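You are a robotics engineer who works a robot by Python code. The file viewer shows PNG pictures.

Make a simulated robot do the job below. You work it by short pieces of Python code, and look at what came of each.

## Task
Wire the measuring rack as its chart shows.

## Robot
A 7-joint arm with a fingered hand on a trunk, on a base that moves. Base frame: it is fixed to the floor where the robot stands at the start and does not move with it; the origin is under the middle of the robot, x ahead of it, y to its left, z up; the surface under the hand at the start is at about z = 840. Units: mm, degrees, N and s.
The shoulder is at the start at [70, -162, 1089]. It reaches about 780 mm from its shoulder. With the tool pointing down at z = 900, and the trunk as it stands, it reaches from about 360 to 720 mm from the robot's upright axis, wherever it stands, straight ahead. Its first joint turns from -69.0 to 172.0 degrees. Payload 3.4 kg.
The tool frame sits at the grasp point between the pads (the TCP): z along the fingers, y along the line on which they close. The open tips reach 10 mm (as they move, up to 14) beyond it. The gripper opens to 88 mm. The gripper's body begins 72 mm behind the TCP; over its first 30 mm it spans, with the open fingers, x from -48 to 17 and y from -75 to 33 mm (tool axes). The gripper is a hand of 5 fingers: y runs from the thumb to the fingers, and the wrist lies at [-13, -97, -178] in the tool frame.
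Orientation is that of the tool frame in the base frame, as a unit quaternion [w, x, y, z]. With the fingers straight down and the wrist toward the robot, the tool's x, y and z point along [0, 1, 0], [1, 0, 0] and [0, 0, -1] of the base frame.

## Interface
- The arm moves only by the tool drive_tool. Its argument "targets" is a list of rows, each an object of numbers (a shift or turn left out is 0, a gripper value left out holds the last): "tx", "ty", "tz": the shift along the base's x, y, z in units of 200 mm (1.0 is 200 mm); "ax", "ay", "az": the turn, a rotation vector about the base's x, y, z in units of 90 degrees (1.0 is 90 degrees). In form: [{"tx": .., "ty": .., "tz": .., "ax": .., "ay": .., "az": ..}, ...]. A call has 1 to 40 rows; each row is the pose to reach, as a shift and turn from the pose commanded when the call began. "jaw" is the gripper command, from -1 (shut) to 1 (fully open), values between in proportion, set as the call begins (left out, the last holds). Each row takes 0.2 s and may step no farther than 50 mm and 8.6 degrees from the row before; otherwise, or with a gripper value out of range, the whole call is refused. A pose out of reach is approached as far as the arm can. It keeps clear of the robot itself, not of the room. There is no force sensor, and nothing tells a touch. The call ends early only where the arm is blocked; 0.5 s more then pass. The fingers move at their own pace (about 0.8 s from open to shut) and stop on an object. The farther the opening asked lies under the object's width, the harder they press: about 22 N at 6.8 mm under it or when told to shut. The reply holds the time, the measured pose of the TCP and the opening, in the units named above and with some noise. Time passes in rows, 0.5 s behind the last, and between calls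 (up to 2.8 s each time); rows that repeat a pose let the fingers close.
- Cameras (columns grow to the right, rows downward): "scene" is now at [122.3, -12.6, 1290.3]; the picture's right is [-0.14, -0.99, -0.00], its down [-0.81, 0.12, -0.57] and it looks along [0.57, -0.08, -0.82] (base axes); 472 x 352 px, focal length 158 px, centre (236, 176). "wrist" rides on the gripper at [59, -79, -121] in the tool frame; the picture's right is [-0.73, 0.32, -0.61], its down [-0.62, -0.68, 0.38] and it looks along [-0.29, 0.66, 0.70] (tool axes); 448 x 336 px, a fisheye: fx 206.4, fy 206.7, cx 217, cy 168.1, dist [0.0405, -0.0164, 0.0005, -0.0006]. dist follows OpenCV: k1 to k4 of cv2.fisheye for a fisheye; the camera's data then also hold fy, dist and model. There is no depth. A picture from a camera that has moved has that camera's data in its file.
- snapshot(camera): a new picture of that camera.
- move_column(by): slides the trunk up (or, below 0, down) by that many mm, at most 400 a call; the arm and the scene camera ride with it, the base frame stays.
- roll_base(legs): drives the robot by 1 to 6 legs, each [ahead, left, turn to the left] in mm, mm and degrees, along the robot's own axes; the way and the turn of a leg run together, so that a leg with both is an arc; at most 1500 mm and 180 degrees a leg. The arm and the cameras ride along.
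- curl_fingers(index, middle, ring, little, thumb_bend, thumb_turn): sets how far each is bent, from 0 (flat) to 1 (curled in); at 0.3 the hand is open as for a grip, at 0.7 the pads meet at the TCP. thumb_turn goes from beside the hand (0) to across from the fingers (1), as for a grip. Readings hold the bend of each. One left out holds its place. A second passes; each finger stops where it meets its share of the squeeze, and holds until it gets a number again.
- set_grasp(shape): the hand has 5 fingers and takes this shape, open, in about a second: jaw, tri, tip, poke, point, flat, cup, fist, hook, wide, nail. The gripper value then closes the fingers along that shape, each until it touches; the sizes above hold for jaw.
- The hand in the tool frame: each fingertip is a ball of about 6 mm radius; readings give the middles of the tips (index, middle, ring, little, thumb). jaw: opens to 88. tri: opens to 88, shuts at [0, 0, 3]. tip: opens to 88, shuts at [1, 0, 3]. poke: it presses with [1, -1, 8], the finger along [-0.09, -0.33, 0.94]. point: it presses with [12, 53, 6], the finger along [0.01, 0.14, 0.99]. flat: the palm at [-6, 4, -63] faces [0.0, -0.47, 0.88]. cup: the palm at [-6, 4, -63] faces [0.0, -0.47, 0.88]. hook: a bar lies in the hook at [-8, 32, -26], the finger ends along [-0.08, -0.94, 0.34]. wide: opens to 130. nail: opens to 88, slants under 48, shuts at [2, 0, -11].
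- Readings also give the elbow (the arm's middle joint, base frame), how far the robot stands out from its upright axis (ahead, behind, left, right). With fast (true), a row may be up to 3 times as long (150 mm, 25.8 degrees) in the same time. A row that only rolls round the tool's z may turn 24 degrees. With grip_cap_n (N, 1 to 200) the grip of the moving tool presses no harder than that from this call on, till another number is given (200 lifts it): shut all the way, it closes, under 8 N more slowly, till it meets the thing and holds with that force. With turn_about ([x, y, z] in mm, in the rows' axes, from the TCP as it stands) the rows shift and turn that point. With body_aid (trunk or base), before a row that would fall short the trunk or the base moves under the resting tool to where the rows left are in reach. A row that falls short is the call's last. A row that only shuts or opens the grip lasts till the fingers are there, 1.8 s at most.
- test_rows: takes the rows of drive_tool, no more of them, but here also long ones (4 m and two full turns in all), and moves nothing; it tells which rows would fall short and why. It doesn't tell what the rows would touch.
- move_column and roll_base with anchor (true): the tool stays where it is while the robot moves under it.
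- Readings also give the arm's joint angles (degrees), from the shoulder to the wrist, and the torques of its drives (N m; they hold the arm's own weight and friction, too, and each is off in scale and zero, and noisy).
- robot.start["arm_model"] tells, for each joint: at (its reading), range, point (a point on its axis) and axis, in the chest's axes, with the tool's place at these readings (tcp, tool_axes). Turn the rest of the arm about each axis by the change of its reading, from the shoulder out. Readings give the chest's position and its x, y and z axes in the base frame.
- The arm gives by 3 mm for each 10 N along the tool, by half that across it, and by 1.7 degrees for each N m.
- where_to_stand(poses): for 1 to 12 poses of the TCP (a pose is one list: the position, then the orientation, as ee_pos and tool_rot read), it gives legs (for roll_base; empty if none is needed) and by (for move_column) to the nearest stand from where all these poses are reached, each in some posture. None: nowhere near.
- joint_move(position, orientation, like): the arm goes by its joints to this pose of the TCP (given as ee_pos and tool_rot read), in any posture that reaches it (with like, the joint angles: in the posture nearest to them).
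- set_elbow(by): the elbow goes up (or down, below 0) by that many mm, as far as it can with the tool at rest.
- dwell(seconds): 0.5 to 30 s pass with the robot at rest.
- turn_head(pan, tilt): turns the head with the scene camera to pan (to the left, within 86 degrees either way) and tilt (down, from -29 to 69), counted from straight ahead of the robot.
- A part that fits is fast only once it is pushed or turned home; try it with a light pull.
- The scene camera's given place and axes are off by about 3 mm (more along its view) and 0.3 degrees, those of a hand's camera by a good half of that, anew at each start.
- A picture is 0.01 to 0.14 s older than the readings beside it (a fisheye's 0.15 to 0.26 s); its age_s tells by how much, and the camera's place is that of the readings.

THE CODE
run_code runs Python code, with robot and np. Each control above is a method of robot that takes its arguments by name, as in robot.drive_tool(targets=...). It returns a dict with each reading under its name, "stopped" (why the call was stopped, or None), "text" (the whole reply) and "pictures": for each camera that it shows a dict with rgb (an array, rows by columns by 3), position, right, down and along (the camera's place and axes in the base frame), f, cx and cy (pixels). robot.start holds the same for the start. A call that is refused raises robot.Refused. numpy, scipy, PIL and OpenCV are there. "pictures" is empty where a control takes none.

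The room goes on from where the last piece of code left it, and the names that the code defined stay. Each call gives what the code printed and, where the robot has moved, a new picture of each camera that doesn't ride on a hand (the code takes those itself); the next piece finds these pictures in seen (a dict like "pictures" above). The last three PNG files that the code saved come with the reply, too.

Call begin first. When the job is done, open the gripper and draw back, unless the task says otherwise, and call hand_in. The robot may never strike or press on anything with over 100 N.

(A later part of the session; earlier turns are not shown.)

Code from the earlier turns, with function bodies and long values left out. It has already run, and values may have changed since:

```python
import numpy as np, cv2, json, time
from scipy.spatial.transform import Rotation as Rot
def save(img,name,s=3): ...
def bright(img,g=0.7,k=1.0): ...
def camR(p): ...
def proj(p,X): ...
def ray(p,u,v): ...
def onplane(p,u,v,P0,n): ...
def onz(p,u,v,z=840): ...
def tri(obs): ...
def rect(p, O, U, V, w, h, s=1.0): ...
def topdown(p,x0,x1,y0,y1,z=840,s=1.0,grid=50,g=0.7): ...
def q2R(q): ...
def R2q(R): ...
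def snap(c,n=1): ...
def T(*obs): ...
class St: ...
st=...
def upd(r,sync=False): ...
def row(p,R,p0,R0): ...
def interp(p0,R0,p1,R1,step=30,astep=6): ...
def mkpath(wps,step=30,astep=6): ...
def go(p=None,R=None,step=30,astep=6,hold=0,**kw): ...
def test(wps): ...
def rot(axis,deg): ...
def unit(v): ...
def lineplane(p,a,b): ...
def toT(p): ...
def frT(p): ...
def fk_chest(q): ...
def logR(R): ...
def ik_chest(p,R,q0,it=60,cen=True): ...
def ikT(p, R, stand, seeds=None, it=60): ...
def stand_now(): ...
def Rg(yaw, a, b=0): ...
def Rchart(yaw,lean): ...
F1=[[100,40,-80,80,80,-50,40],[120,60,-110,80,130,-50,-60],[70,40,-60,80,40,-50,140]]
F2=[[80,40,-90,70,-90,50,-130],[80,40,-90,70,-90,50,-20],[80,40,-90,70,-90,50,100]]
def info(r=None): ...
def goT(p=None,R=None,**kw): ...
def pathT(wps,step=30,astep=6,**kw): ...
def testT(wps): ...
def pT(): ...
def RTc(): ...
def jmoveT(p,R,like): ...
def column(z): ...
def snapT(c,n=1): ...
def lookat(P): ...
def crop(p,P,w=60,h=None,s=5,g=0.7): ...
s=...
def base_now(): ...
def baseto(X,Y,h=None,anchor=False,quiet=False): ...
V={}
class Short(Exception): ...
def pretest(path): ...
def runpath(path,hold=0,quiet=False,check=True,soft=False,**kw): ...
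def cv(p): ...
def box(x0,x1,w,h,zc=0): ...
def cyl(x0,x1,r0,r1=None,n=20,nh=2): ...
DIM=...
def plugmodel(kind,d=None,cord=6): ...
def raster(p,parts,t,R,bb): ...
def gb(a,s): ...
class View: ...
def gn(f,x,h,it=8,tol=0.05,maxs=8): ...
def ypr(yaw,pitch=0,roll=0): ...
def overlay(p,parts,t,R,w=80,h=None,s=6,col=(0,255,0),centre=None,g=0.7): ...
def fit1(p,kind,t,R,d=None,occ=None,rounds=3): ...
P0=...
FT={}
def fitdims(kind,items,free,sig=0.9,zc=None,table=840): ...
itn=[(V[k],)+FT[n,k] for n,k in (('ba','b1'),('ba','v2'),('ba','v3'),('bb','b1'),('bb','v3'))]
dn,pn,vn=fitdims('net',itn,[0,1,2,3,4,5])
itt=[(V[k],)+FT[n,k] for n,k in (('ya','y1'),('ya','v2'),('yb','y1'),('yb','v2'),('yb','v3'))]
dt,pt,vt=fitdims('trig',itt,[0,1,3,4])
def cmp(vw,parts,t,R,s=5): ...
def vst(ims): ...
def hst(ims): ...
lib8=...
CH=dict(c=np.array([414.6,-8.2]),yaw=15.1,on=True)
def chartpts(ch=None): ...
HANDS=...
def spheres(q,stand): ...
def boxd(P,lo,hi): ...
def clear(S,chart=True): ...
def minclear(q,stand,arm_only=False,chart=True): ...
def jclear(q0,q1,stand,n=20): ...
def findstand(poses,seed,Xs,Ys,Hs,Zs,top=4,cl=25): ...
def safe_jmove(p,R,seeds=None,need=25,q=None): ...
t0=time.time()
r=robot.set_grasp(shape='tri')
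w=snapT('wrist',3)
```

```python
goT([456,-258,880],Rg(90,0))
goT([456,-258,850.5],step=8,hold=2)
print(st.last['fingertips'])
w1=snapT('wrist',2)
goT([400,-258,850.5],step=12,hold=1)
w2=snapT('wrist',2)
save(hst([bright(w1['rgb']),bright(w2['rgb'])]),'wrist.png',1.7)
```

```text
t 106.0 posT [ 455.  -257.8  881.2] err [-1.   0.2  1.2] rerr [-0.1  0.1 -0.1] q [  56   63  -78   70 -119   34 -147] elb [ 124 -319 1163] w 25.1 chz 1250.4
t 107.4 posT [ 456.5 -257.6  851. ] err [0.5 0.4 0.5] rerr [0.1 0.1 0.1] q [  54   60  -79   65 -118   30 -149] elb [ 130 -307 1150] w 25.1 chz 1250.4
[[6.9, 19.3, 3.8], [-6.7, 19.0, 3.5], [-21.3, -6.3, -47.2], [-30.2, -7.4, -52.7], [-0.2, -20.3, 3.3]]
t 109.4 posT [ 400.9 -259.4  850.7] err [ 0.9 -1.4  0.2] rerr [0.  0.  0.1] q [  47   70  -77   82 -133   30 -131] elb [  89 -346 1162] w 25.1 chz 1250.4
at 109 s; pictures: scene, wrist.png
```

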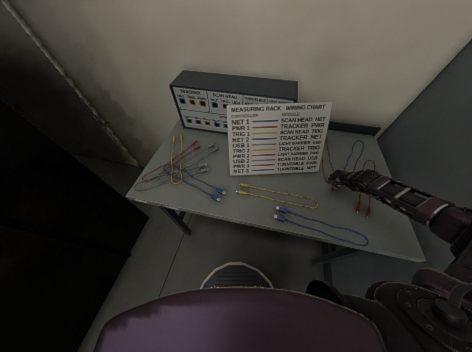

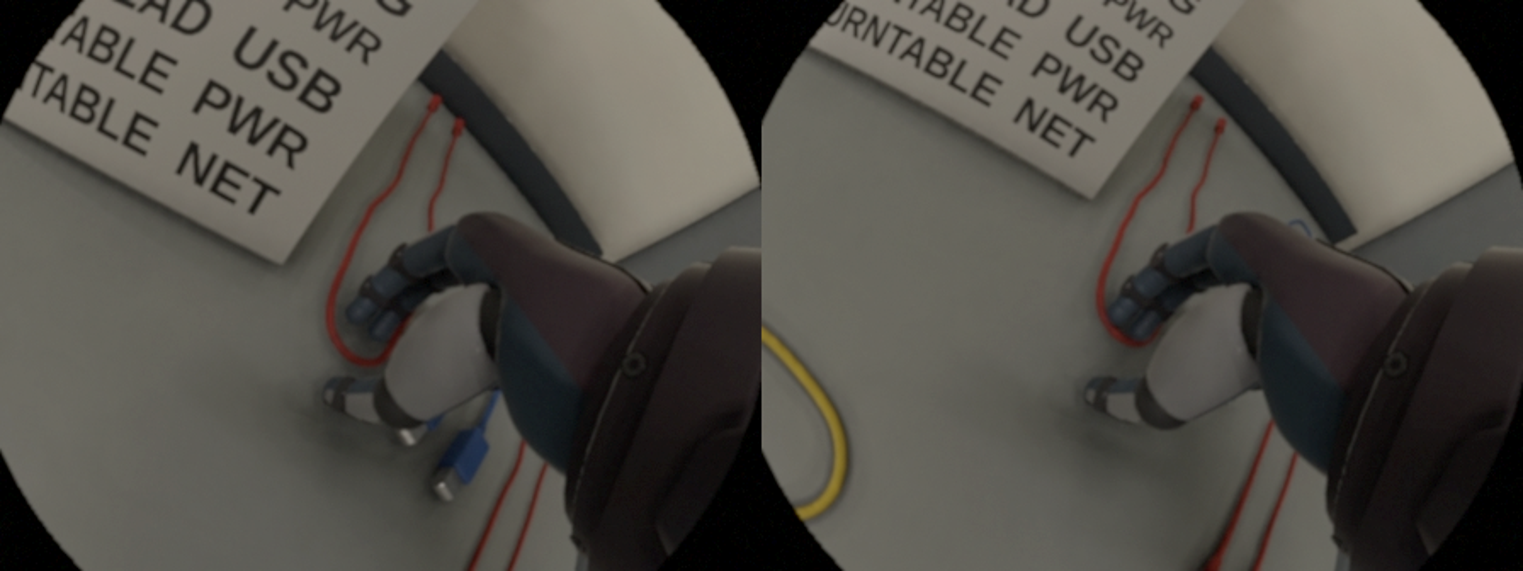

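```python
goT([243,-252,850.5],step=15,hold=1)
goT([238,-252,852],hold=0,quiet=True)
pathT([([238,-252,900],None),([330,-300,960],Rg(100,20))],hold=2)
w=snapT('wrist',3); V['r3']=w
lookat([450,-300,840]); s=snapT('scene',3)
save(hst([cv2.resize(bright(w['rgb']),None,fx=1.8,fy=1.8,interpolation=cv2.INTER_CUBIC),topdown(s,160,820,-560,-100,z=843,s=1.0,grid=50)]),'wrist.png',1)
```

```text
t 112.3 posT [ 242.4 -253.8  851. ] err [-0.6 -1.8  0.5] rerr [ 0.   0.  -0.1] q [ -41   78   -2  116 -164   37 -106] elb [ -27 -388 1183] w 26.3 chz 1248.1
Traceback (most recent call last):
  File "code27", line 4, in <module>
    pathT([([238,-252,900],None),([330,-300,960],Rg(100,20))],hold=2)
    ~~~~~^^^^^^^^^^^^^^^^^^^^^^^^^^^^^^^^^^^^^^^^^^^^^^^^^^^^^^^^^^^^
Short: PRETEST would fall short: row 6 (row 6: joint 7 at its end (1 is at the shoulder); short by 32.0 mm and 6.0 degrees; another posture of the arm reaches the last pose; with body_aid the robot looks for a place from which the rows are in reach)
at 113 s; pictures: scene
```

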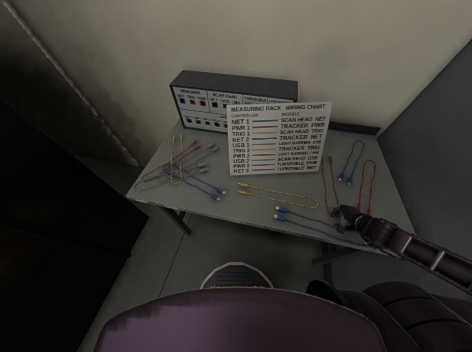

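```python
goT([238,-252,960],hold=1)
F3=[[50,56,-95,91,-58,34,128]]; F4=[[60,56,-95,91,120,-34,-50]]
for F in (F3,F4):
    res=findstand([([460,-330,1000],Rg(157,30)),([460,-330,850],Rg(157,30)),([330,-330,850],Rg(157,30))],F,(-250,-150,-50),(-50,50,150),(-15,10),(1200,1300))
lookat([450,-300,840]); s=snapT('scene',3)
save(topdown(s,160,820,-560,-100,z=843,s=1.3,grid=50),'top.png',1)
```

```text
t 115.1 posT [ 237.6 -252.7  958. ] err [-0.4 -0.7 -2. ] rerr [ 0.1  0.1 -0.1] q [ -53   64   38  130 -136   58 -139] elb [ -89 -388 1161] w 26.5 chz 1250.0
at 117 s; pictures: scene, top.png
```

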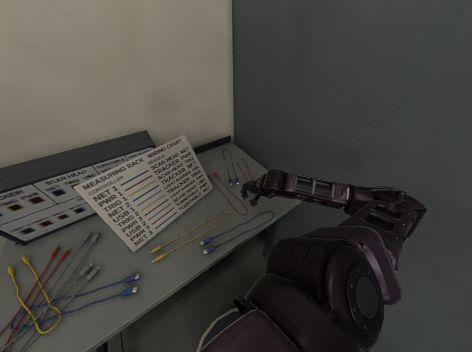

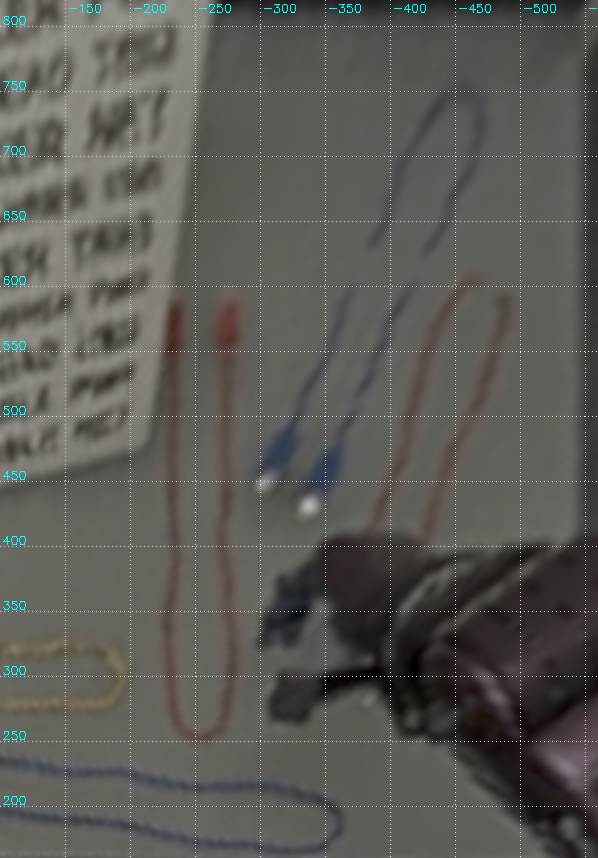

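```python
for F in (F3,F4):
    res=findstand([([450,-345,950],Rg(157,30)),([450,-345,850],Rg(157,30)),([300,-320,850],Rg(157,30))],F,(-80,0),(-150,-50,50),(0,25,50),(1150,1280),cl=15)
print()
res=findstand([([700,-430,950],Rg(0,20)),([700,-430,850],Rg(0,20))],F2[1:2],(-80,0),(-250,-150,-50),(-20,0,25),(1150,1280),cl=15)
res=findstand([([700,-430,950],Rg(70,10)),([700,-430,850],Rg(70,10))],F2[:1],(-80,0),(-250,-150,-50),(-20,0,25),(1150,1280),cl=15)
```

```text
16.1 62 (0, -150, 50, 1280) [  25.  105. -105.   81.   19.   61.   68.] [  6.  85. -95.  62.  30.  65.  61.] [-10.  90. -93.  97.  52.  51.  24.]
14.0 62 (0, -150, 50, 1150) [ 39. 125. -96.  92.  -3.  67.  93.] [  34.  110. -106.   85.   10.   61.   76.] [  26.  119. -118.  118.   26.   44.   43.]
3.7 62 (-80, -150, 50, 1150) [ 33. 113. -86.  69.  -2.  77.  98.] [ 27.  99. -94.  61.   9.  73.  85.] [  21.  115. -105.  105.   22.   51.   59.]
1.7 62 (0, -50, 25, 1280) [ 38.  86. -78.  63. -26.  75.  97.] [ 34.  67. -85.  35. -19.  79.  84.] [ 10.  89. -84.  86.  -2.  48.  67.]
4.0 24 (0, -150, 50, 1150) [  79.  129. -100.   92.  145.  -76.  -59.] [  97.  126. -122.   85.  137.  -72.  -66.] [  79.  143. -127.  118.  138.  -52.  -72.]
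0.0 41 (0, -150, 50, 1280) [ 103.  125. -130.   81.  136.  -70.  -68.] [ 137.  132. -144.   62.  115.  -80.  -73.] [ 109.  145. -147.   98.  120.  -57.  -73.]

12.4 72 (0, -150, 25, 1280) [  79.   56. -112.   57. -123.   69.  -39.] [  61.   40. -105.   26. -119.   54.  -46.]
6.9 72 (0, -250, 25, 1280) [  84.   44. -120.   59. -117.   74.  -29.] [  65.   32. -110.   30. -119.   63.  -36.]
6.8 72 (0, -50, 25, 1150) [  97.   69. -111.   58. -122.   74.  -60.] [  77.   64. -105.   49. -122.   62.  -54.]
0.8 72 (0, -150, 25, 1150) [ 105.   61. -125.   69. -117.   80.  -45.] [  85.   58. -115.   61. -122.   72.  -40.]
28.6 38 (0, -150, 25, 1150) [  84.   78.  -88.   72. -110.   52. -130.] [  68.   73.  -87.   66. -112.   37. -125.]
28.3 62 (0, -150, 0, 1150) [  89.   36.  -96.   50. -103.   50. -136.] [  78.   32.  -96.   40. -103.   38. -139.]
26.1 61 (0, -150, 25, 1280) [  67.   71.  -92.   62. -111.   32. -124.] [  53.   57.  -90.   38.  -95.   19. -139.]
20.7 48 (-80, -250, 25, 1150) [  88.   53.  -94.   45. -105.   51. -133.] [  75.   47.  -92.   33. -102.   39. -136.]
at 117 s; pictures: none, as the robot has not moved
```

```python
lib9='''
LEGS=np.array([[225,570],[225,-495]])
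def base_path_clear(q,stands,z):
    o=[]
    for a,b in zip(stands[:-1],stands[1:]):
        for k in np.linspace(0,1,10):
            s=np.array(a)+(np.array(b)-np.array(a))*k
            o.append(minclear(q,(s[0],s[1],s[2],z)))
            o.append((np.linalg.norm(LEGS-s[:2],axis=1).min()-261-30+20,'leg',0))
            o.append((min(s[1]+595,1000-s[1])-261,'wallbase',0))
    return min(o)
def safe_base(X,Y,h=None,need=25,dry=False,quiet=False):
    b=base_now(); h=b[2] if h is None else h; z=st.last['chest position'][2]
    A=[b,[X,Y,b[2]],[X,Y,h]]; B=[b,[b[0],b[1],h],[X,Y,h]]
    ca,cb=base_path_clear(st.q,A,z),base_path_clear(st.q,B,z)
    if dry or max(ca,cb)[0]<need: print('shift first',ca,'turn first',cb)
    if dry: return
    if max(ca,cb)[0]<need: raise Short('base clearance')
    legs=[]; turn=[[0.,0.,float(h-b[2])]] if abs(h-b[2])>0.7 else []
    hh=b[2] if ca>=cb else h
    d=rot([0,0,1],-hh)@np.array([X-b[0],Y-b[1],0]); sh=[[float(d[0]),float(d[1]),0.]] if np.linalg.norm(d)>3 else []
    legs=sh+turn if ca>=cb else turn+sh
    if not legs: return
    r=robot.roll_base(legs=legs); upd(r,True)
    if r['stopped']: print('STOPPED',r['stopped']); raise Short('base stopped')
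    if not quiet: print('base',base_now().round(1)); info()
def poseq(q,stand=None):
    S,t,R=spheres(np.array(q,float),stand_now() if stand is None else stand); return t,R
def jmoveq(q,need=25):
    t,R=poseq(q); return safe_jmove(t,R,q=np.array(q,float),need=need)
'''
open('lib9.py','w').write(lib9); exec(lib9)
column(1440)
stand=(0,-150,50,1440)
q,e,m,el,wr=ikT([400,-320,1170],Rg(157,35),stand,[[25,105,-105,81,19,61,68]]); print(q.round(),e,m,el,wr)
print(poseq(q)[0],minclear(q,stand_now()),jclear(st.q,q,stand_now()))
for h in (30,50):
    s2=(-170,50,h,1440); print(h,minclear(st.q,s2),jclear(st.q,q,s2))
```

```text
t 119.5 posT [ 237.7 -253.5 1147. ] err [0. 0. 0.] rerr [0. 0. 0.] q [ -53   64   39  130 -136   58 -139] elb [ -90 -386 1345] w 26.5 chz 1437.9
[ 16. 116. -98. 100.  20.  60.  68.] 2.5872946940276086e-13 21.16511851199624 [ 365.82 -412.22 1547.87] [ 465.55 -453.17 1308.42]
[  38.58 -330.36 1167.9 ] (np.float64(67.33037860209913), 'right', 11) ((np.float64(67.33037860209902), 'right', 11), array([  39., -330., 1087.]), array([ 236., -128., 1168.]))
30 (np.float64(191.0844501440966), 'right', 5) ((np.float64(148.88790838687646), 'right', 11), array([ 130., -247., 1089.]), array([ 311.,  -26., 1170.]))
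50 (np.float64(177.0524176164509), 'chart', 21) ((np.float64(177.0524176164509), 'chart', 21), array([ 160., -120., 1089.]), array([ 338.,  104., 1170.]))
at 119 s; pictures: scene
```

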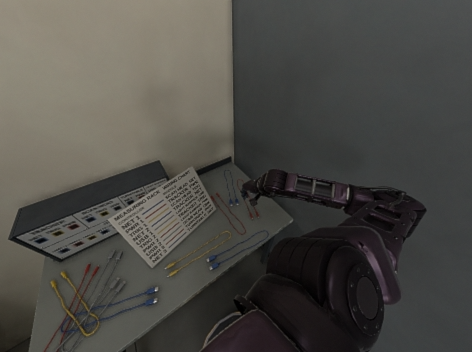

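```python
safe_base(-170,50,50)
jmoveq(q)
safe_base(-5,-150,50)
r=robot.set_grasp(shape='tip'); upd(r)
go(hold=2,jaw=-0.3,quiet=True)
column(1280)
goT([480,-325,900],Rg(157,35),hold=2)
w=snapT('wrist',3); V['r4']=w
print(st.last['fingertips'])
save(hst([cv2.resize(bright(w['rgb']),None,fx=1.8,fy=1.8,interpolation=cv2.INTER_CUBIC),topdown(w,400,520,-380,-260,z=846,s=5,grid=20)]),'wrist.png',1)
```

```text
base [-171.7   53.4   51.1]
t 121.9 posT [ 339.1   73.7 1146.9] err [0. 0. 0.] rerr [0. 0. 0.] q [ -53   64   39  131 -136   58 -139] elb [ 169 -237 1346] w 26.5 chz 1439.1
jmove [ 16. 116. -98. 100.  20.  60.  68.] ((np.float64(174.51454201760782), 'chart', 21), array([ 160., -113., 1089.]), array([ 338.,  111., 1169.]))
t 125.8 posT [ 234.8 -112.1 1169.3] err [0.7 0.5 0.2] rerr [ 0. -0.  0.] q [ 14 117 -97 100  21  60  67] elb [ 201 -201 1548] w 26.5 chz 1435.6
base [  -9.8 -148.3   50.3]
t 128.6 posT [ 396.1 -320.  1169.2] err [0. 0. 0.] rerr [0. 0. 0.] q [ 14 117 -97 100  21  60  67] elb [ 362 -405 1549] w 26.5 chz 1435.8
t 133.9 posT [ 397.1 -321.9 1013.8] err [0. 0. 0.] rerr [0. 0. 0.] q [ 14 118 -97 100  21  61  67] elb [ 363 -407 1390] w 30.8 chz 1278.1
t 135.5 posT [ 477.5 -323.5  899.9] err [-2.5  1.5 -0.1] rerr [-0.1 -0.3  0.2] q [ 13  91 -93  63  20  69  75] elb [ 402 -392 1254] w 30.8 chz 1278.1
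[[0.0, 21.4, 2.7], [-6.6, -3.3, -40.6], [-20.5, -5.7, -46.0], [-30.2, -7.2, -51.8], [-0.4, -21.7, 4.0]]
at 136 s; pictures: scene, wrist.png
```

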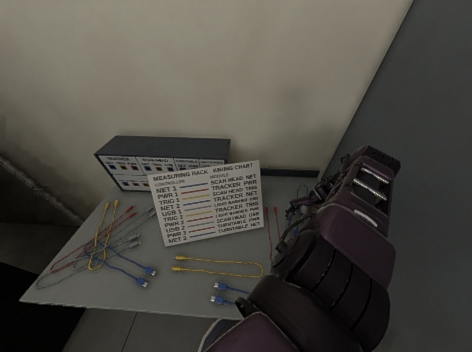

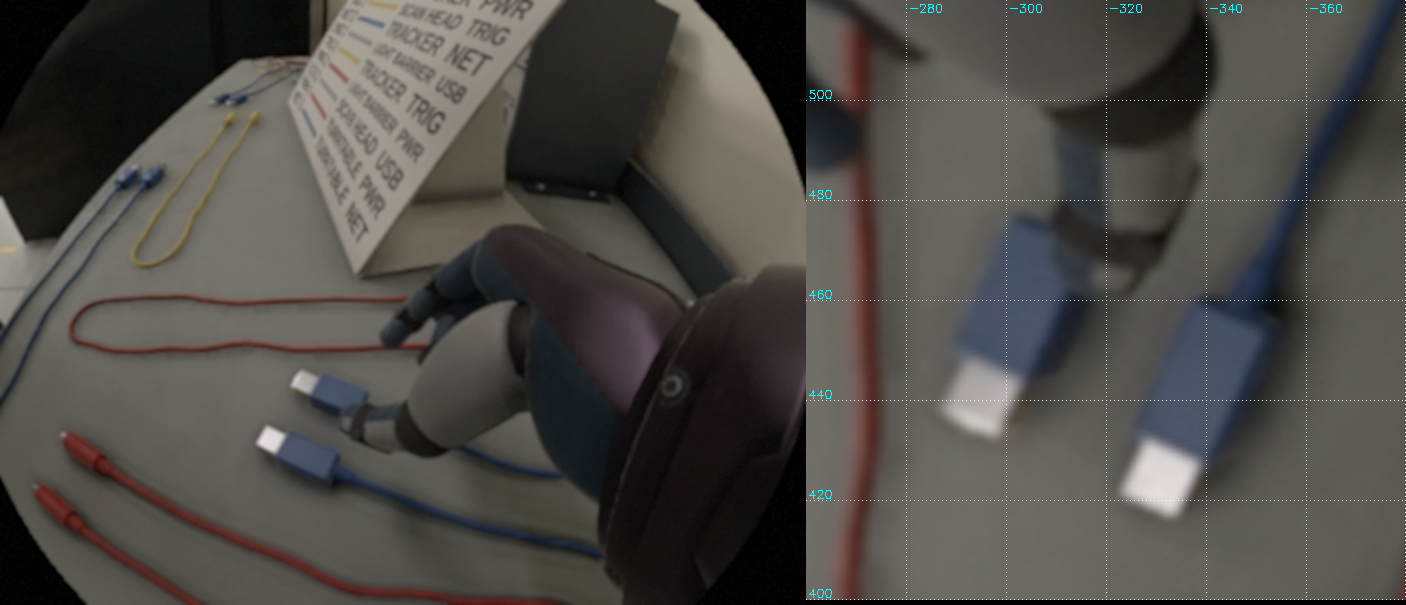

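```python
lib10='''
DIM['net']=[29.5,16,13,11.7,12,8.4]; DIM['trig']=[30,12.5,12.5,12.5,3.3,3.3]
TAB=840.
def yawof(R): return np.degrees(np.arctan2(R[1,0],R[0,0]))
def angs(R): return np.array([yawof(R),np.degrees(np.arcsin(R[2,0])),np.degrees(np.arctan2(R[2,1],R[2,2]))])
CAMT=np.array([58.6,-79.3,-120.9])
def camtool(p):
    # tool pose that goes with this picture's camera pose
    R=camR(p)@CAMR.T; return p['position']-R@CAMT,R
def handmask(p,grow=1.0):
    t,R=camtool(p); f=np.array(p['tips']); ix,th=f[0],f[4]; m=np.zeros(p['rgb'].shape[:2],np.uint8)
    ch=[[(th,7.),(th+[0,-9,-13],8.),(th*[1,.8,1]+[-1,-15,-34],10.5),(np.array([-3,-38,-58.]),15.),(np.array([-5,-40,-78.]),15.)],[(ix,6.3),(ix+[1,9,-11],7.),(ix*[1,.8,1]+[3,19,-26],8.),(np.array([8,22,-62.]),10.)],[(f[1],7),(f[1]+[0,14,10],8),(np.array([-8,30,-35.]),8)]]
    for c in ch:
        for (a,ra),(b,rb) in zip(c[:-1],c[1:]):
            for k in np.linspace(0,1,10):
                P=t+R@(a+(b-a)*k); r=(ra+(rb-ra)*k); uv=proj(p,P); rp=p['f']*r/np.linalg.norm(P-p['position'])+grow
                cv2.circle(m,(int(uv[0]*16),int(uv[1]*16)),int(rp*16),1,-1,cv2.LINE_8,4)
    return m>0
def wsnap(n=3):
    p=snapT('wrist',n); p['tips']=np.array(st.last['fingertips']); p['w']=st.last['grip_width']; return p
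def fit_table(p,kind,xy,yaw,z=None,search=6,mask=True,quiet=False):
    z=TAB+DIM[kind][2]/2 if z is None else z
    parts=plugmodel(kind); t=np.array([xy[0],xy[1],z],float); R=ypr(yaw); occ=handmask(p) if mask else None
    if search:
        vw=View(p,parts,t,R,margin=int(4+search*1.3),occ=occ,sig=1.5); vw.G=vw.G[...,:6]; best=None
        for dx in np.arange(-search,search+1,3):
            for dy in np.arange(-search,search+1,3):
                for da in (-8,0,8):
                    R1=ypr(yaw+da); t1=t+[dx,dy,0]+(R1-R)@np.array([15.,0,0]); e=(vw.res(parts,t1,R1)**2).sum()
                    if best is None or e<best[0]: best=(e,t1,R1)
        t,R=best[1:]
    for k in range(3):
        vw=View(p,parts,t,R,margin=5 if k==0 else 4,occ=occ,sig=1.05)
        if k: vw.reweight(parts,t,R,k=8)
        x,r,H=gn(lambda x:vw.res(parts,t+[x[0],x[1],0],rot([0,0,1],x[2])@R).ravel(),np.zeros(3),[.3,.3,1],it=6)
        t=t+[x[0],x[1],0]; R=rot([0,0,1],x[2])@R
    e=vw.reweight(parts,t,R)
    if not quiet: print('fit',kind,t.round(1),round(yawof(R),1),'rms',round(float(e),1))
    return t,R
PINCH=np.array([0,0,3.3])
def grasp_pose(t,R,a=35,back=18,zc=None):
    Rt=Rg(yawof(R),a); c=t+R@np.array([-back,0,0.]); c[2]=TAB+6.8 if zc is None else zc
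    return c-Rt@PINCH,Rt
def jawfor(w): return float(np.clip(w/44.-1,-1,1))
def drawmask(im,p,P,w,h,s,m):
    q=dict(p); q['rgb']=np.repeat(m[...,None].astype(np.uint8)*255,3,2); c=crop(q,P,w,h,s,1.0)[...,0]>127
    cs,_=cv2.findContours(c.astype(np.uint8),cv2.RETR_LIST,cv2.CHAIN_APPROX_NONE); cv2.drawContours(im,cs,-1,(255,0,255),1); return im
'''
CAMR=Rot.from_matrix([V[k]['tR'].T@camR(V[k]) for k in V]).mean().as_matrix()
print(np.mean([V[k]['tR'].T@(V[k]['position']-V[k]['tp']) for k in V],0),np.std([V[k]['tR'].T@(V[k]['position']-V[k]['tp']) for k in V],0))
lib10='CAMR=np.array(%s)\n'%CAMR.round(6).tolist()+lib10
open('lib10.py','w').write(lib10); exec(lib10)
w=wsnap()
tA,RA=fit_table(w,'net',[446,-301],157); tB,RB=fit_table(w,'net',[431,-337],157)
im1=drawmask(overlay(w,plugmodel('net'),tA,RA,140,110,5),w,tA+RA@[-10,0,0],140,110,5,handmask(w))
gp,gR=grasp_pose(tA,RA)
goT(gp+[0,0,22]-RA[:,0]*15,gR,hold=3,jaw=jawfor(30))
w=wsnap(); tA2,RA2=fit_table(w,'net',tA,yawof(RA),search=0); tB2,RB2=fit_table(w,'net',tB,yawof(RB),search=0)
im2=drawmask(overlay(w,plugmodel('net'),tA2,RA2,140,110,5),w,tA2+RA2@[-10,0,0],140,110,5,handmask(w))
save(hst([im1,im2]),'fit.png',1)
```

```text
[  58.4   -79.43 -120.75] [0.88 1.04 0.73]
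fit net [ 446.6 -300.3  846.5] 157.8 rms 6.6
fit net [ 431.1 -335.4  846.5] 156.6 rms 5.1
t 137.2 posT [ 479.1 -311.9  870.4] err [ 0.2  1.6 -1.1] rerr [-0.  -0.2 -0.3] q [ 13  86 -92  58  19  68  75] elb [ 406 -385 1226] w 30.8 chz 1278.1
fit net [ 446.4 -301.7  846.5] 157.2 rms 6.2
fit net [ 430.8 -337.1  846.5] 156.9 rms 5.5
at 137 s; pictures: scene, fit.png
```

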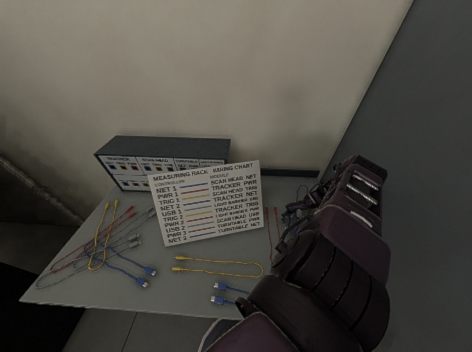

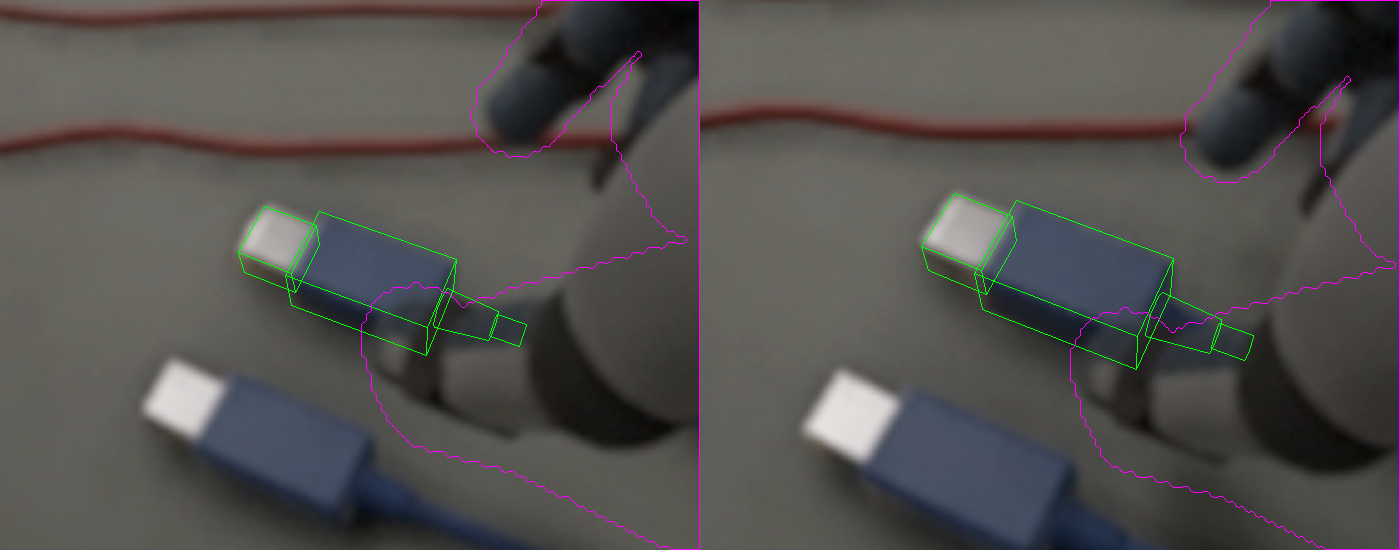

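```python
tA=(tA+tA2)/2
gp,gR=grasp_pose(tA,RA2)
goT(gp+[0,0,20],gR,hold=2,jaw=jawfor(25))
goT(gp,step=5,hold=2)
w1=wsnap(2); print(st.last['fingertips'][0],st.last['fingertips'][4])
go(hold=4,jaw=-1,grip_cap_n=6); print(st.last['fingertips'][0],st.last['fingertips'][4])
go(hold=2,jaw=-1,grip_cap_n=200); print(st.last['fingertips'][0],st.last['fingertips'][4])
w2=wsnap(2)
goT(gp+[0,0,30],step=6,hold=2); print(st.last['fingertips'][0],st.last['fingertips'][4])
w3=wsnap(3)
def tcrop(w,W=110,H=100,s=5,off=(8,0,10)):
    t,R=camtool(w); return crop(w,t+R@np.array(off,float),W,H,s)
save(hst([tcrop(w1),tcrop(w2),tcrop(w3)]),'fit.png',1)
```

```text
t 138.0 posT [ 464.6 -307.7  868.5] err [-0.2  1.  -1. ] rerr [-0.  -0.1 -0.2] q [ 12  87 -92  64  21  65  72] elb [ 402 -385 1233] w 26.5 chz 1277.7
t 139.7 posT [ 464.2 -309.8  848.7] err [-0.6 -1.1 -0.8] rerr [-0.  -0.1 -0.2] q [ 11  83 -92  59  22  66  72] elb [ 402 -384 1211] w 22.8 chz 1277.7
[1.8, 13.1, 2.0] [1.8, -14.0, 1.2]
t 141.1 posT [ 464.4 -309.7  849.2] err [-0.5 -1.  -0.3] rerr [-0.  -0.1 -0.2] q [ 11  83 -92  59  22  66  72] elb [ 402 -384 1211] w 17.6 chz 1277.7
[1.2, 12.3, 2.9] [2.6, -13.8, 2.3]
t 141.8 posT [ 464.1 -309.6  849. ] err [-0.7 -0.9 -0.5] rerr [-0.  -0.1 -0.2] q [ 11  83 -92  59  22  66  72] elb [ 402 -384 1211] w 14.8 chz 1277.7
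[0.4, 10.4, 3.1] [1.5, -12.2, 1.4]
t 143.3 posT [ 462.5 -307.4  879.4] err [-2.3  1.4 -0.1] rerr [ 0.1 -0.3 -0.1] q [ 12  89 -92  67  21  64  73] elb [ 403 -389 1246] w 15.7 chz 1277.7
[0.0, 12.1, 2.7] [1.3, -13.3, 2.4]
at 143 s; pictures: scene, fit.png
```

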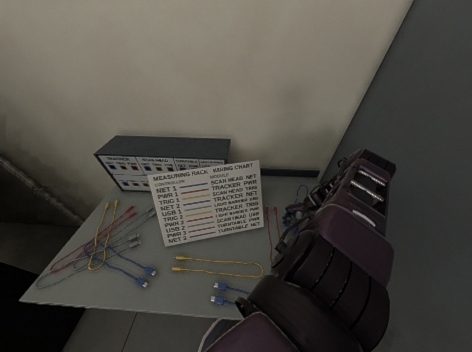

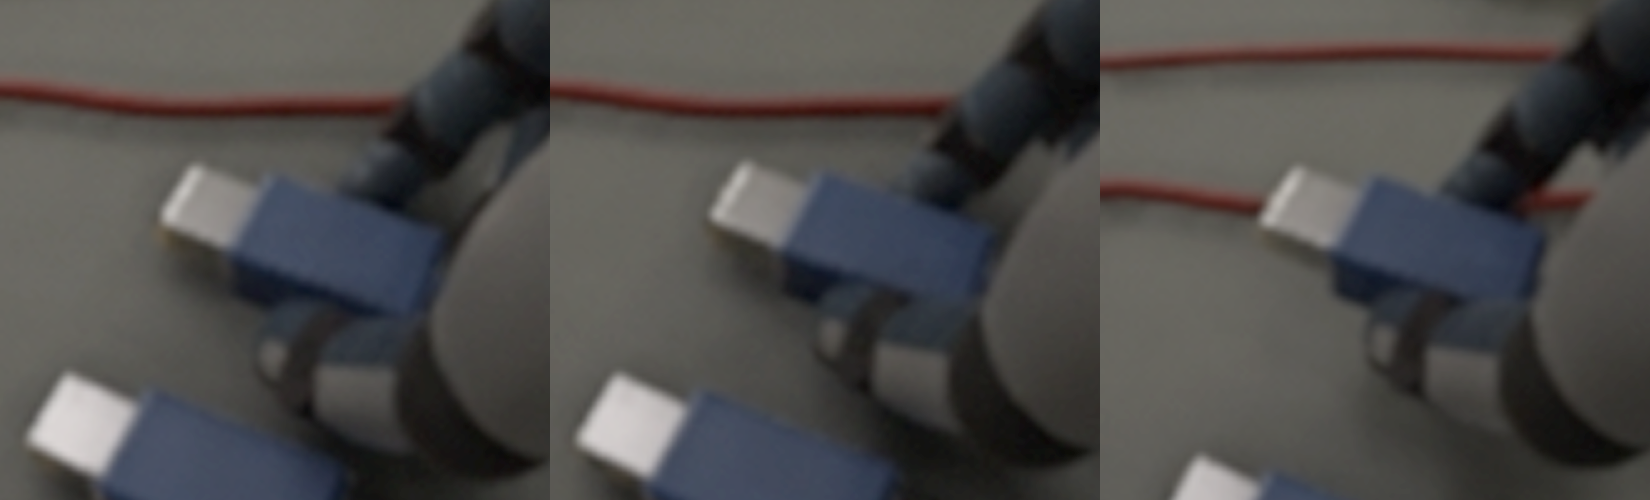

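```python
lib11='''
def handmask(p,grow=0.8,index=True):
    t,R=camtool(p); f=np.array(p['tips']); ix,th=f[0].copy(),f[4].copy(); m=np.zeros(p['rgb'].shape[:2],np.uint8)
    if p.get('hold'): ix=np.array([0.3,p['w']/2+4.7,2.8]); th=np.array([1.,-p['w']/2-5.3,2.4])
    ch=[[(th,6.),(th+[-0.5,-5,-11],6.8),(th*[1,.8,1]+[-2.5,-11,-32],8.5)],[(th*[1,.5,1]+[-3.5,-17,-42],12.),(np.array([-5,-24,-56.]),16.),(np.array([-6,-28,-75.]),15.)]]
    if index: ch+=[[(ix,6.),(ix+[1,9,-11],6.8),(ix*[1,.8,1]+[3,19,-26],7.5),(np.array([8,22,-62.]),10.)]]
    for c in ch:
        for (a,ra),(b,rb) in zip(c[:-1],c[1:]):
            for k in np.linspace(0,1,10):
                P=t+R@(a+(b-a)*k); r=(ra+(rb-ra)*k); uv=proj(p,P); rp=p['f']*r/np.linalg.norm(P-p['position'])+grow
                cv2.circle(m,(int(uv[0]*16),int(uv[1]*16)),int(rp*16),1,-1,cv2.LINE_8,4)
    return m>0
def intool(p):
    q=dict(p); q['position']=CAMT.copy(); q['right'],q['down'],q['along']=CAMR.T; return q
def holdmask(q,kind,t,R):
    a=handmask(q,index=False); b=handmask(q,index=True); H,W=a.shape
    sil=raster(q,plugmodel(kind),t,R,(160,150,110,100))[1]; s=np.zeros(a.shape,bool); s[150:250,160:270]=cv2.erode((sil>0.9).astype(np.uint8),np.ones((3,3),np.uint8))>0
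    return a|(b&~s)
def nominal_inhand(a=35,back=18):
    Rt=Rg(0,a); return PINCH+Rt.T@np.array([back,0,-0.5]),Rt.T
def fit_hand(p,kind,t,R,quiet=False,rounds=3,prior=1.0):
    q=intool(p); q['hold']=True; parts=plugmodel(kind); rnd=kind in('trig','pwr'); t0,R0=t.copy(),R.copy()
    pin=np.array([0.6,-0.3,2.6])
    for k in range(rounds):
        vw=View(q,parts,t,R,margin=5 if k==0 else 3,occ=holdmask(q,kind,t,R),sig=1.05)
        if k: vw.reweight(parts,t,R,k=8)
        def P(x): return t+R@x[:3],R@Rot.from_rotvec(np.radians([0 if rnd else x[5],x[3],x[4]])).as_matrix()
        def f(x):
            t1,R1=P(x); c=R1.T@(pin-t1); dr=np.degrees(logR(R0.T@R1))
            pr=np.array([c[1]/0.5,c[2]/2.0,dr[0]/3,dr[1]/15,dr[2]/8])*18*prior
            return np.r_[vw.res(parts,t1,R1).ravel(),pr]
        n=5 if rnd else 6
        x,r,H=gn(f,np.zeros(n),[.3,.3,.3,1,1,1.5][:n],it=7)
        t,R=P(x)
    e=vw.reweight(parts,t,R); c=R.T@(pin-t)
    if not quiet: print('inhand tip',(t+R@[DIM[kind][3],0,0]).round(2),'ypr vs a=35',angs(Rg(0,35)@R).round(1),'pinch in plug',c.round(1),'rms',round(float(e),1))
    st.vw=vw
    return t,R
def show_hand(p,kind,t,R,s=6):
    q=intool(p); q['hold']=True
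    return drawmask(overlay(q,plugmodel(kind),t,R,84,72,s),q,t+R@[-10,0,0],84,72,s,holdmask(q,kind,t,R))
'''
open('lib11.py','w').write(lib11); exec(lib11)
t0h,R0h=nominal_inhand(); print(t0h+R0h@[11.7,0,0])
ims=[]
for w in (w2,w3):
    th,Rh=fit_hand(w,'net',t0h,R0h); ims.append(show_hand(w,'net',th,Rh))
Rn=Rg(140,35)
pathT([([440,-285,890],None),([385,-185,890],Rn)],step=20,hold=2)
w4=wsnap(3); th,Rh=fit_hand(w4,'net',t0h,R0h); ims.append(show_hand(w4,'net',th,Rh))
save(hst(ims),'fit.png',1); save(bright(w4['rgb']),'wrist.png',2)
```

```text
[24.04  0.   20.74]
inhand tip [24.27 -1.72 15.46] ypr vs a=35 [4.  8.6 4.1] pinch in plug [-15.3   0.5   1. ] rms 7.6
inhand tip [23.23 -1.36 16.05] ypr vs a=35 [3.4 4.7 2.1] pinch in plug [-14.6   0.5   0.2] rms 8.9
t 145.8 posT [ 382.1 -183.2  889. ] err [-2.9  1.8 -1. ] rerr [-0.2  0.1 -0.1] q [ 18  96 -95 111  61  30  40] elb [ 400 -398 1283] w 15.7 chz 1277.7
inhand tip [21.8  -0.15 17.78] ypr vs a=35 [0.7 0.2 1.2] pinch in plug [-14.4   0.5   0.4] rms 6.1
at 146 s; pictures: scene, fit.png, wrist.png
```

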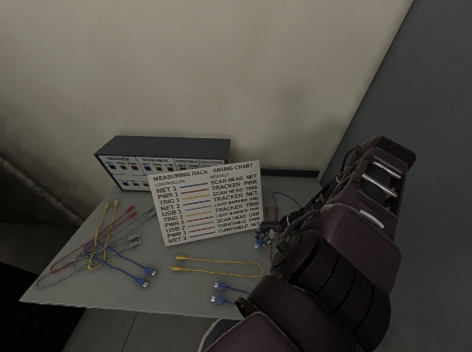

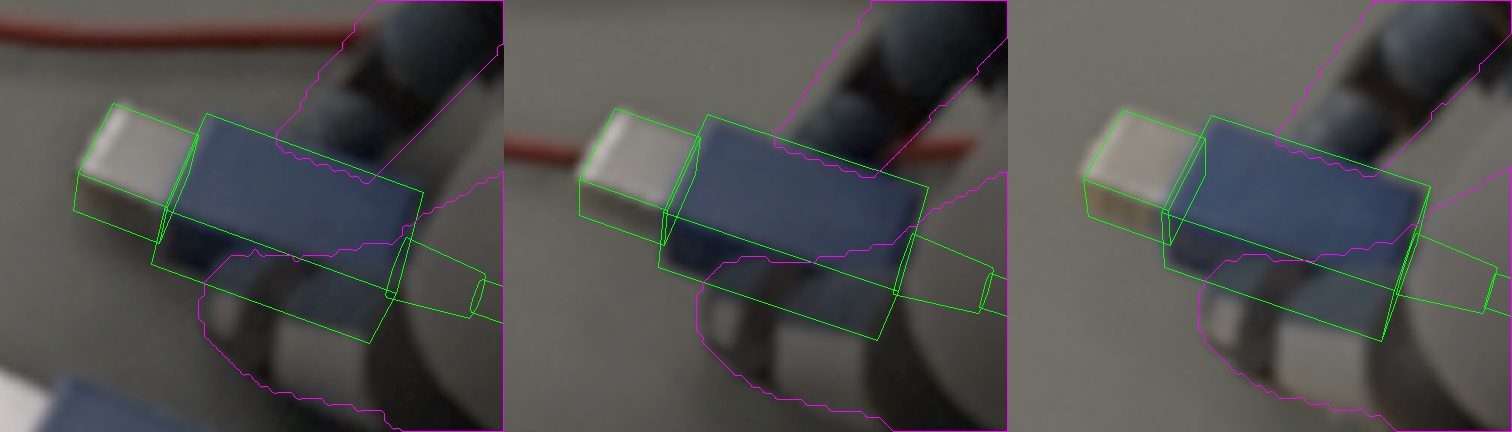

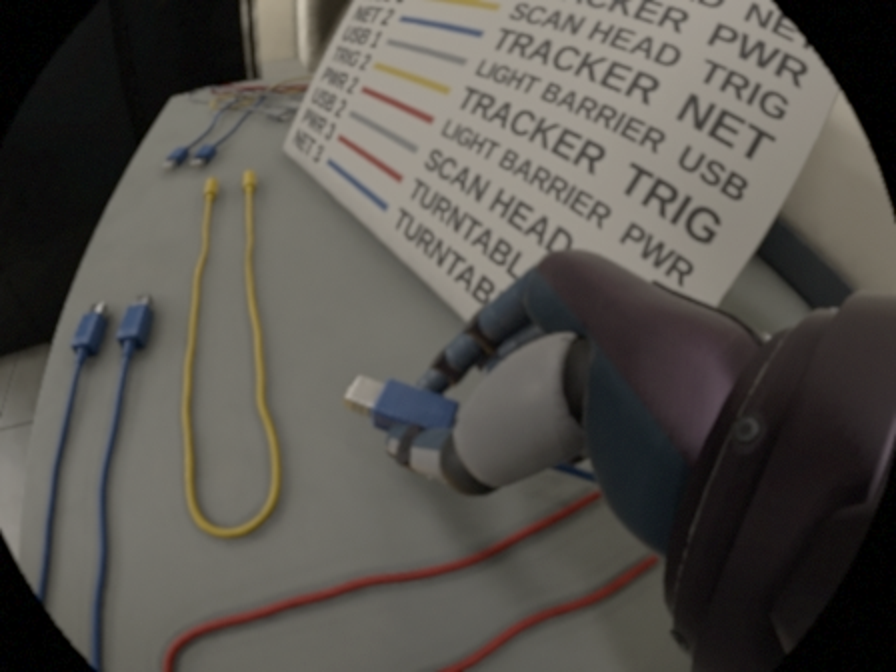

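```python
goT([375,-172,870],step=20); goT([375,-172,850.7],step=5,hold=2)
go(hold=3,jaw=jawfor(26)); 
goT([375,-172,890],step=10)
gp,gR=grasp_pose(tB,RB,zc=TAB+8)
pathT([([400,-250,910],None),(gp+[0,0,30]-RB[:,0]*15,gR)],hold=3)
w=wsnap(); tB2,RB2=fit_table(w,'net',tB,yawof(RB),search=9)
save(hst([overlay(w,plugmodel('net'),tB2,RB2,140,110,5),cv2.resize(bright(w['rgb']),None,fx=1.6,fy=1.6,interpolation=cv2.INTER_CUBIC)]),'fit.png',1)
```

```text
t 146.9 posT [ 373.3 -170.   869.3] err [-1.7  2.  -0.7] rerr [-0.2  0.1 -0.1] q [ 18  92 -95 110  67  29  34] elb [ 402 -395 1259] w 15.7 chz 1277.7
t 148.2 posT [ 373.1 -169.5  850.2] err [-1.9  2.5 -0.5] rerr [-0.1  0.2 -0.2] q [ 17  88 -96 106  67  30  34] elb [ 405 -387 1243] w 15.7 chz 1277.7
t 150.1 posT [ 373.1 -169.4  850.4] err [-1.9  2.6 -0.3] rerr [-0.1  0.2 -0.1] q [ 17  88 -96 106  67  30  34] elb [ 405 -387 1243] w 28.6 chz 1277.7
t 151.4 posT [ 374.1 -170.1  890.7] err [-0.9  1.9  0.7] rerr [ 0.   0.1 -0.1] q [ 18  95 -94 114  67  28  35] elb [ 399 -398 1276] w 28.6 chz 1277.7
t 153.6 posT [ 463.6 -348.2  879.8] err [ 0.4  1.  -0.9] rerr [0.  0.1 0. ] q [ 10  87 -98  58  26  73  70] elb [ 400 -392 1235] w 28.6 chz 1278.2
fit net [ 428.6 -334.7  846.5] 146.0 rms 5.1
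at 154 s; pictures: scene, fit.png
```

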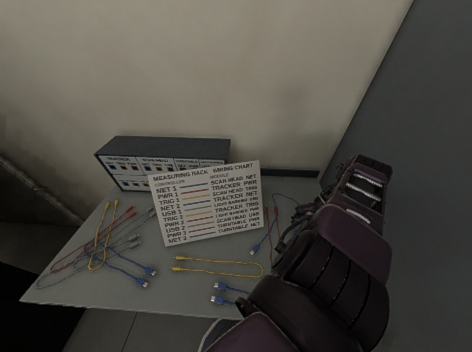

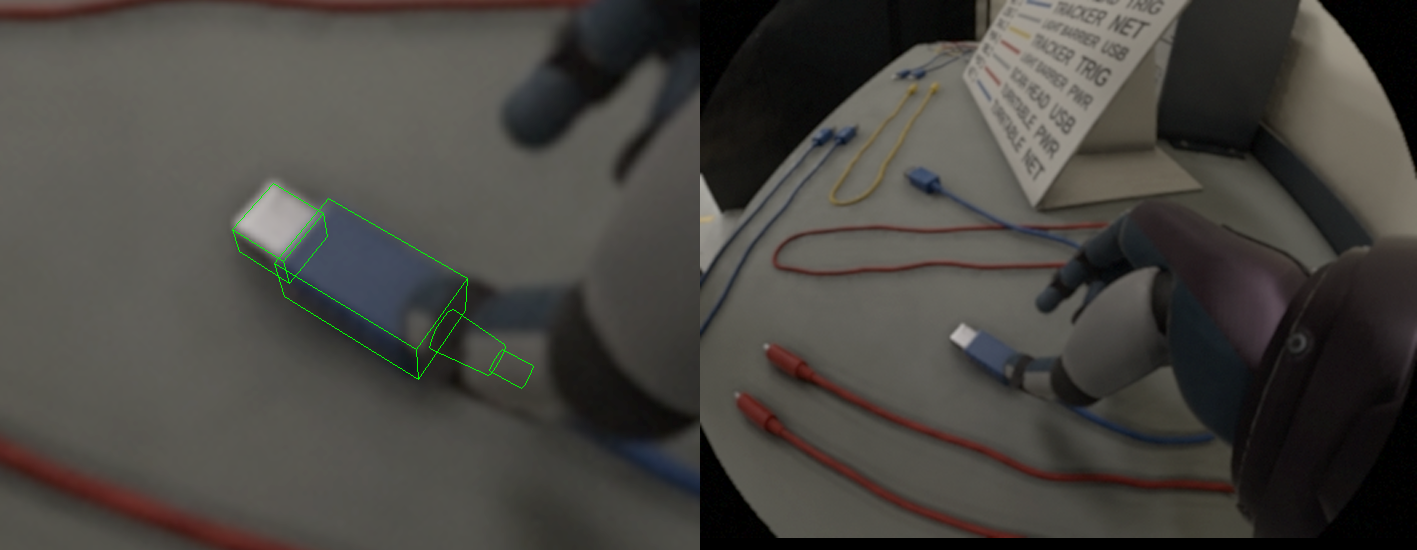

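```python
gp,gR=grasp_pose(tB2,RB2,zc=TAB+8)
goT(gp+[0,0,20],gR,hold=2,quiet=True)
goT(gp,step=5,hold=2); print(st.last['fingertips'][0],st.last['fingertips'][4])
w1=wsnap(3); t1,R1=fit_table(w1,'net',tB2,yawof(RB2),search=0)
go(hold=4,jaw=-1,grip_cap_n=6,quiet=True); go(hold=2,jaw=-1,grip_cap_n=200); print(st.last['fingertips'][0],st.last['fingertips'][4])
w2=wsnap(3)
goT(gp+[0,0,20],step=6)
goT([305,-312,870],Rg(160,35),step=20,hold=2); w3=wsnap(3)
ims=[]
for w in (w2,w3):
    th,Rh=fit_hand(w,'net',t0h,R0h); ims.append(show_hand(w,'net',th,Rh))
goT([305,-312,851],step=5,hold=2); go(hold=3,jaw=jawfor(26),quiet=True); goT([305,-312,900],step=10)
goT([340,-290,1020],Rg(150,20))
lookat([600,-350,840]); s=snapT('scene',3); w=wsnap(2)
save(hst(ims),'fit.png',1); save(hst([topdown(s,160,820,-560,-100,z=843,s=1.0,grid=50),topdown(w,160,820,-560,-100,z=843,s=1.0,grid=50)]),'top.png',1)
```

```text
t 157.0 posT [ 444.7 -342.9  849.8] err [-0.5  3.  -0.9] rerr [-0.2 -0.2  0.3] q [   5   84 -100   62   41   68   63] elb [ 396 -393 1223] w 25.5 chz 1278.2
[0.9, 14.5, 2.1] [1.4, -16.5, 2.2]
fit net [ 429.7 -334.2  846.5] 145.4 rms 6.2
t 159.6 posT [ 444.7 -342.9  850.1] err [-0.5  3.  -0.6] rerr [-0.2 -0.2  0.3] q [   5   84 -100   62   41   68   63] elb [ 396 -393 1223] w 12.3 chz 1278.2
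[1.7, 12.5, 4.3] [0.7, -12.8, 1.7]
t 160.8 posT [ 444.6 -344.9  868.7] err [-0.5  0.9 -2. ] rerr [-0.2 -0.2  0.3] q [  5  89 -99  68  40  67  63] elb [ 400 -397 1245] w 12.2 chz 1278.2
t 163.2 posT [ 303.6 -312.3  868.3] err [-1.4 -0.3 -1.7] rerr [ 0.1 -0.1  0.2] q [   2   93 -101   98   41   51   36] elb [ 399 -401 1266] w 12.3 chz 1278.2
inhand tip [24.76 -1.94 16.85] ypr vs a=35 [3.6 7.5 2.1] pinch in plug [-16.4   0.2   1.5] rms 6.0
inhand tip [26.48 -3.19 14.69] ypr vs a=35 [6.  8.7 3.7] pinch in plug [-17.    0.   -0.6] rms 7.4
t 164.8 posT [ 304.6 -309.8  849.3] err [-0.4  2.2 -1.7] rerr [0.1 0.  0.2] q [   1   90 -101   94   41   51   36] elb [ 396 -399 1246] w 12.3 chz 1278.2
t 168.6 posT [ 303.7 -311.3  896.9] err [-1.3  0.7 -3.1] rerr [0.1 0.  0.2] q [   1   98 -100  103   40   51   36] elb [ 397 -399 1295] w 26.6 chz 1279.4
t 170.1 posT [ 339.2 -289.6 1020.3] err [-0.8  0.4  0.3] rerr [-0.  -0.   0.1] q [   8  129 -102  129   51   42   28] elb [ 341 -386 1442] w 26.6 chz 1276.6
at 171 s; pictures: scene, fit.png, top.png
```

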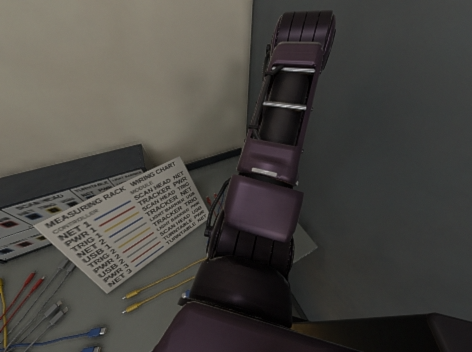

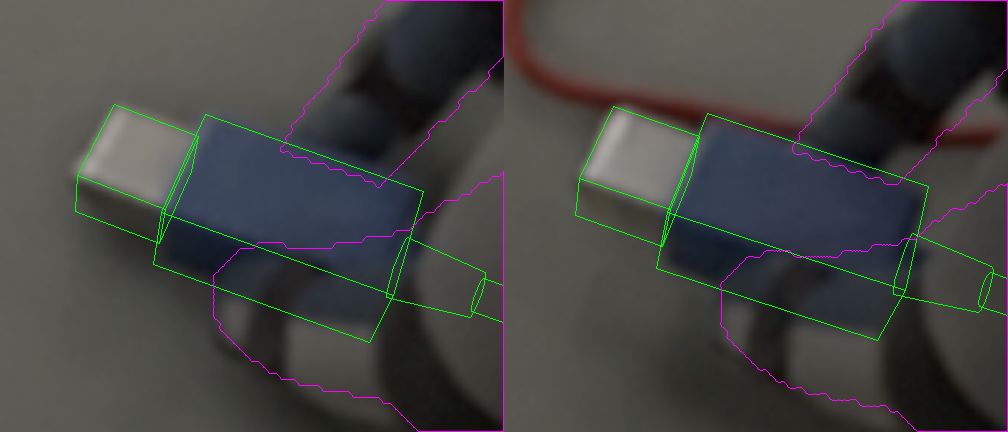

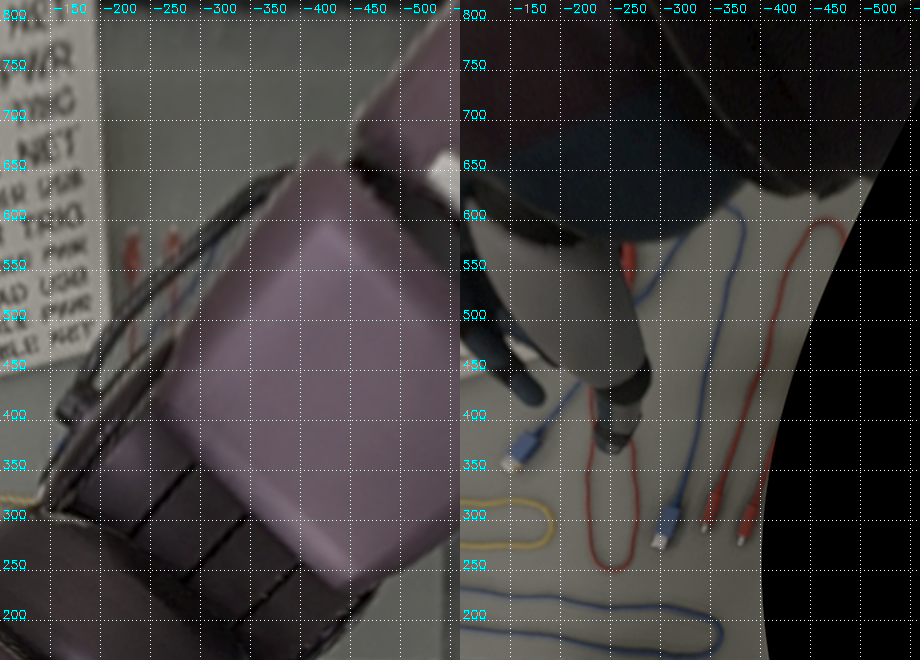

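```python
ctop=(toT(np.array([537.3,142.5,1109]))+toT(np.array([577.3,-275.3,1107])))/2; print(ctop)
cy=15.3; dn=rot([0,0,1],cy)@np.array([-0.5,0,-0.866]); cg=ctop+dn*30; print(cg)
CH['on']=False
poses=[(cg+[0,0,60],Rchart(cy,15)),(cg,Rchart(cy,15)),([440,0,1170],Rchart(cy,15)),([500,-280,1170],Rchart(0,15)),([670,-280,1120],Rchart(0,15)),([751,-280,1082],Rchart(0,15)),([751,-280,1130],Rchart(0,15))]
t0=time.time()
for F in (F2[:1],[[45,100,-98,94,90,-30,27]]):
    res=findstand(poses,F,(-5,),(-150,-50,50),(20,35,50,65),(1280,1400),cl=10)
res=findstand([([640,-365,950],Rg(100,0)),([640,-365,850],Rg(100,0)),([600,-355,850],Rg(100,0))],[[45,100,-98,94,90,-30,27]],(-5,),(-150,-50),(35,50),(1200,1280),cl=10)
CH['on']=True; print(time.time()-t0)
```

```text
[ 560.42   30.4  1108.  ]
[ 545.95   26.45 1082.02]
2.0 60 (-5, -150, 50, 1400) [  94.   64. -108.  103. -114.   71. -100.] [  82.   62. -104.   99. -120.   65.  -98.] [ 109.   67. -120.  130. -115.   79.  -79.] [  61.  123.  -84.  127. -111.   55. -114.] [  48.   96.  -72.   79.  -96.   50. -140.] [  56.   72.  -68.   33.  -90.   54. -170.] [  64.   77.  -72.   41.  -93.   60. -165.]
1.1 58 (-5, -150, 50, 1400) [ 84.  65. -95. 103.  64. -75.  78.] [ 76.  63. -96.  99.  58. -68.  80.] [ 106.   68. -117.  130.   65.  -80.  100.] [ 65. 123. -86. 127.  69. -57.  65.] [ 55.  96. -77.  79.  83. -51.  40.] [ 54.  72. -64.  33.  88. -55.  10.] [ 57.  76. -60.  41.  81. -62.  14.]
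55.7 53 (-5, -150, 35, 1280) [ 44.  90. -77.  86.  64. -25.  43.] [ 33.  77. -75.  70.  54. -14.  50.] [ 16.  81. -61.  83.  29. -19.  76.]
44.3 37 (-5, -150, 35, 1200) [ 49.  97. -69.  92.  73. -37.  34.] [ 37.  88. -72.  83.  62. -23.  45.] [ 30.  93. -70.  96.  42. -23.  68.]
40.4 83 (-5, -50, 35, 1200) [ 55. 101. -81.  77. 103. -30.  -1.] [ 44.  91. -87.  67. 124. -15. -17.] [ 31.  97. -81.  82.  98.  -6.  12.]
39.3 83 (-5, -50, 35, 1280) [ 48.  93. -88.  70. 116. -17. -11.] [  4.  74. -40.  51. 121. -18. -29.] [-14.  82. -34.  68. 109.  -5.  -7.]
2.4235191345214844
at 171 s; pictures: none, as the robot has not moved
```

```python
r=robot.set_grasp(shape='tri'); upd(r); go(hold=2,jaw=-0.4,quiet=True)
safe_jmove([480,-370,1050],Rg(100,0),[[45,100,-90,100,64,-30,43]])
safe_base(-5,-150,38)
goT([590,-385,920],Rg(100,0),hold=2)
w=wsnap(2)
save(hst([topdown(w,480,700,-500,-200,z=843,s=2.5,grid=20),cv2.resize(bright(w['rgb']),None,fx=1.6,fy=1.6,interpolation=cv2.INTER_CUBIC)]),'top.png',1)
```

```text
jmove [  48.  141. -100.  128.   34.  -15.   79.] ((np.float64(64.44592292636776), 'right', 5), array([ 338., -370., 1017.]), array([ 480., -289., 1050.]))
t 176.2 posT [ 480.1 -369.4 1049.4] err [ 0.1  0.6 -0.6] rerr [ 0.3 -0.  -0.3] q [  51  141 -101  128   36  -16   76] elb [ 219 -471 1415] w 25.2 chz 1280.4
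shift first (np.float64(20.92470682533542), 'right', 5) turn first (np.float64(20.92470682533542), 'right', 5)
Traceback (most recent call last):
  File "code38", line 4, in <module>
    safe_base(-5,-150,38)
    ~~~~~~~~~^^^^^^^^^^^^
Short: base clearance
at 176 s; pictures: scene
```

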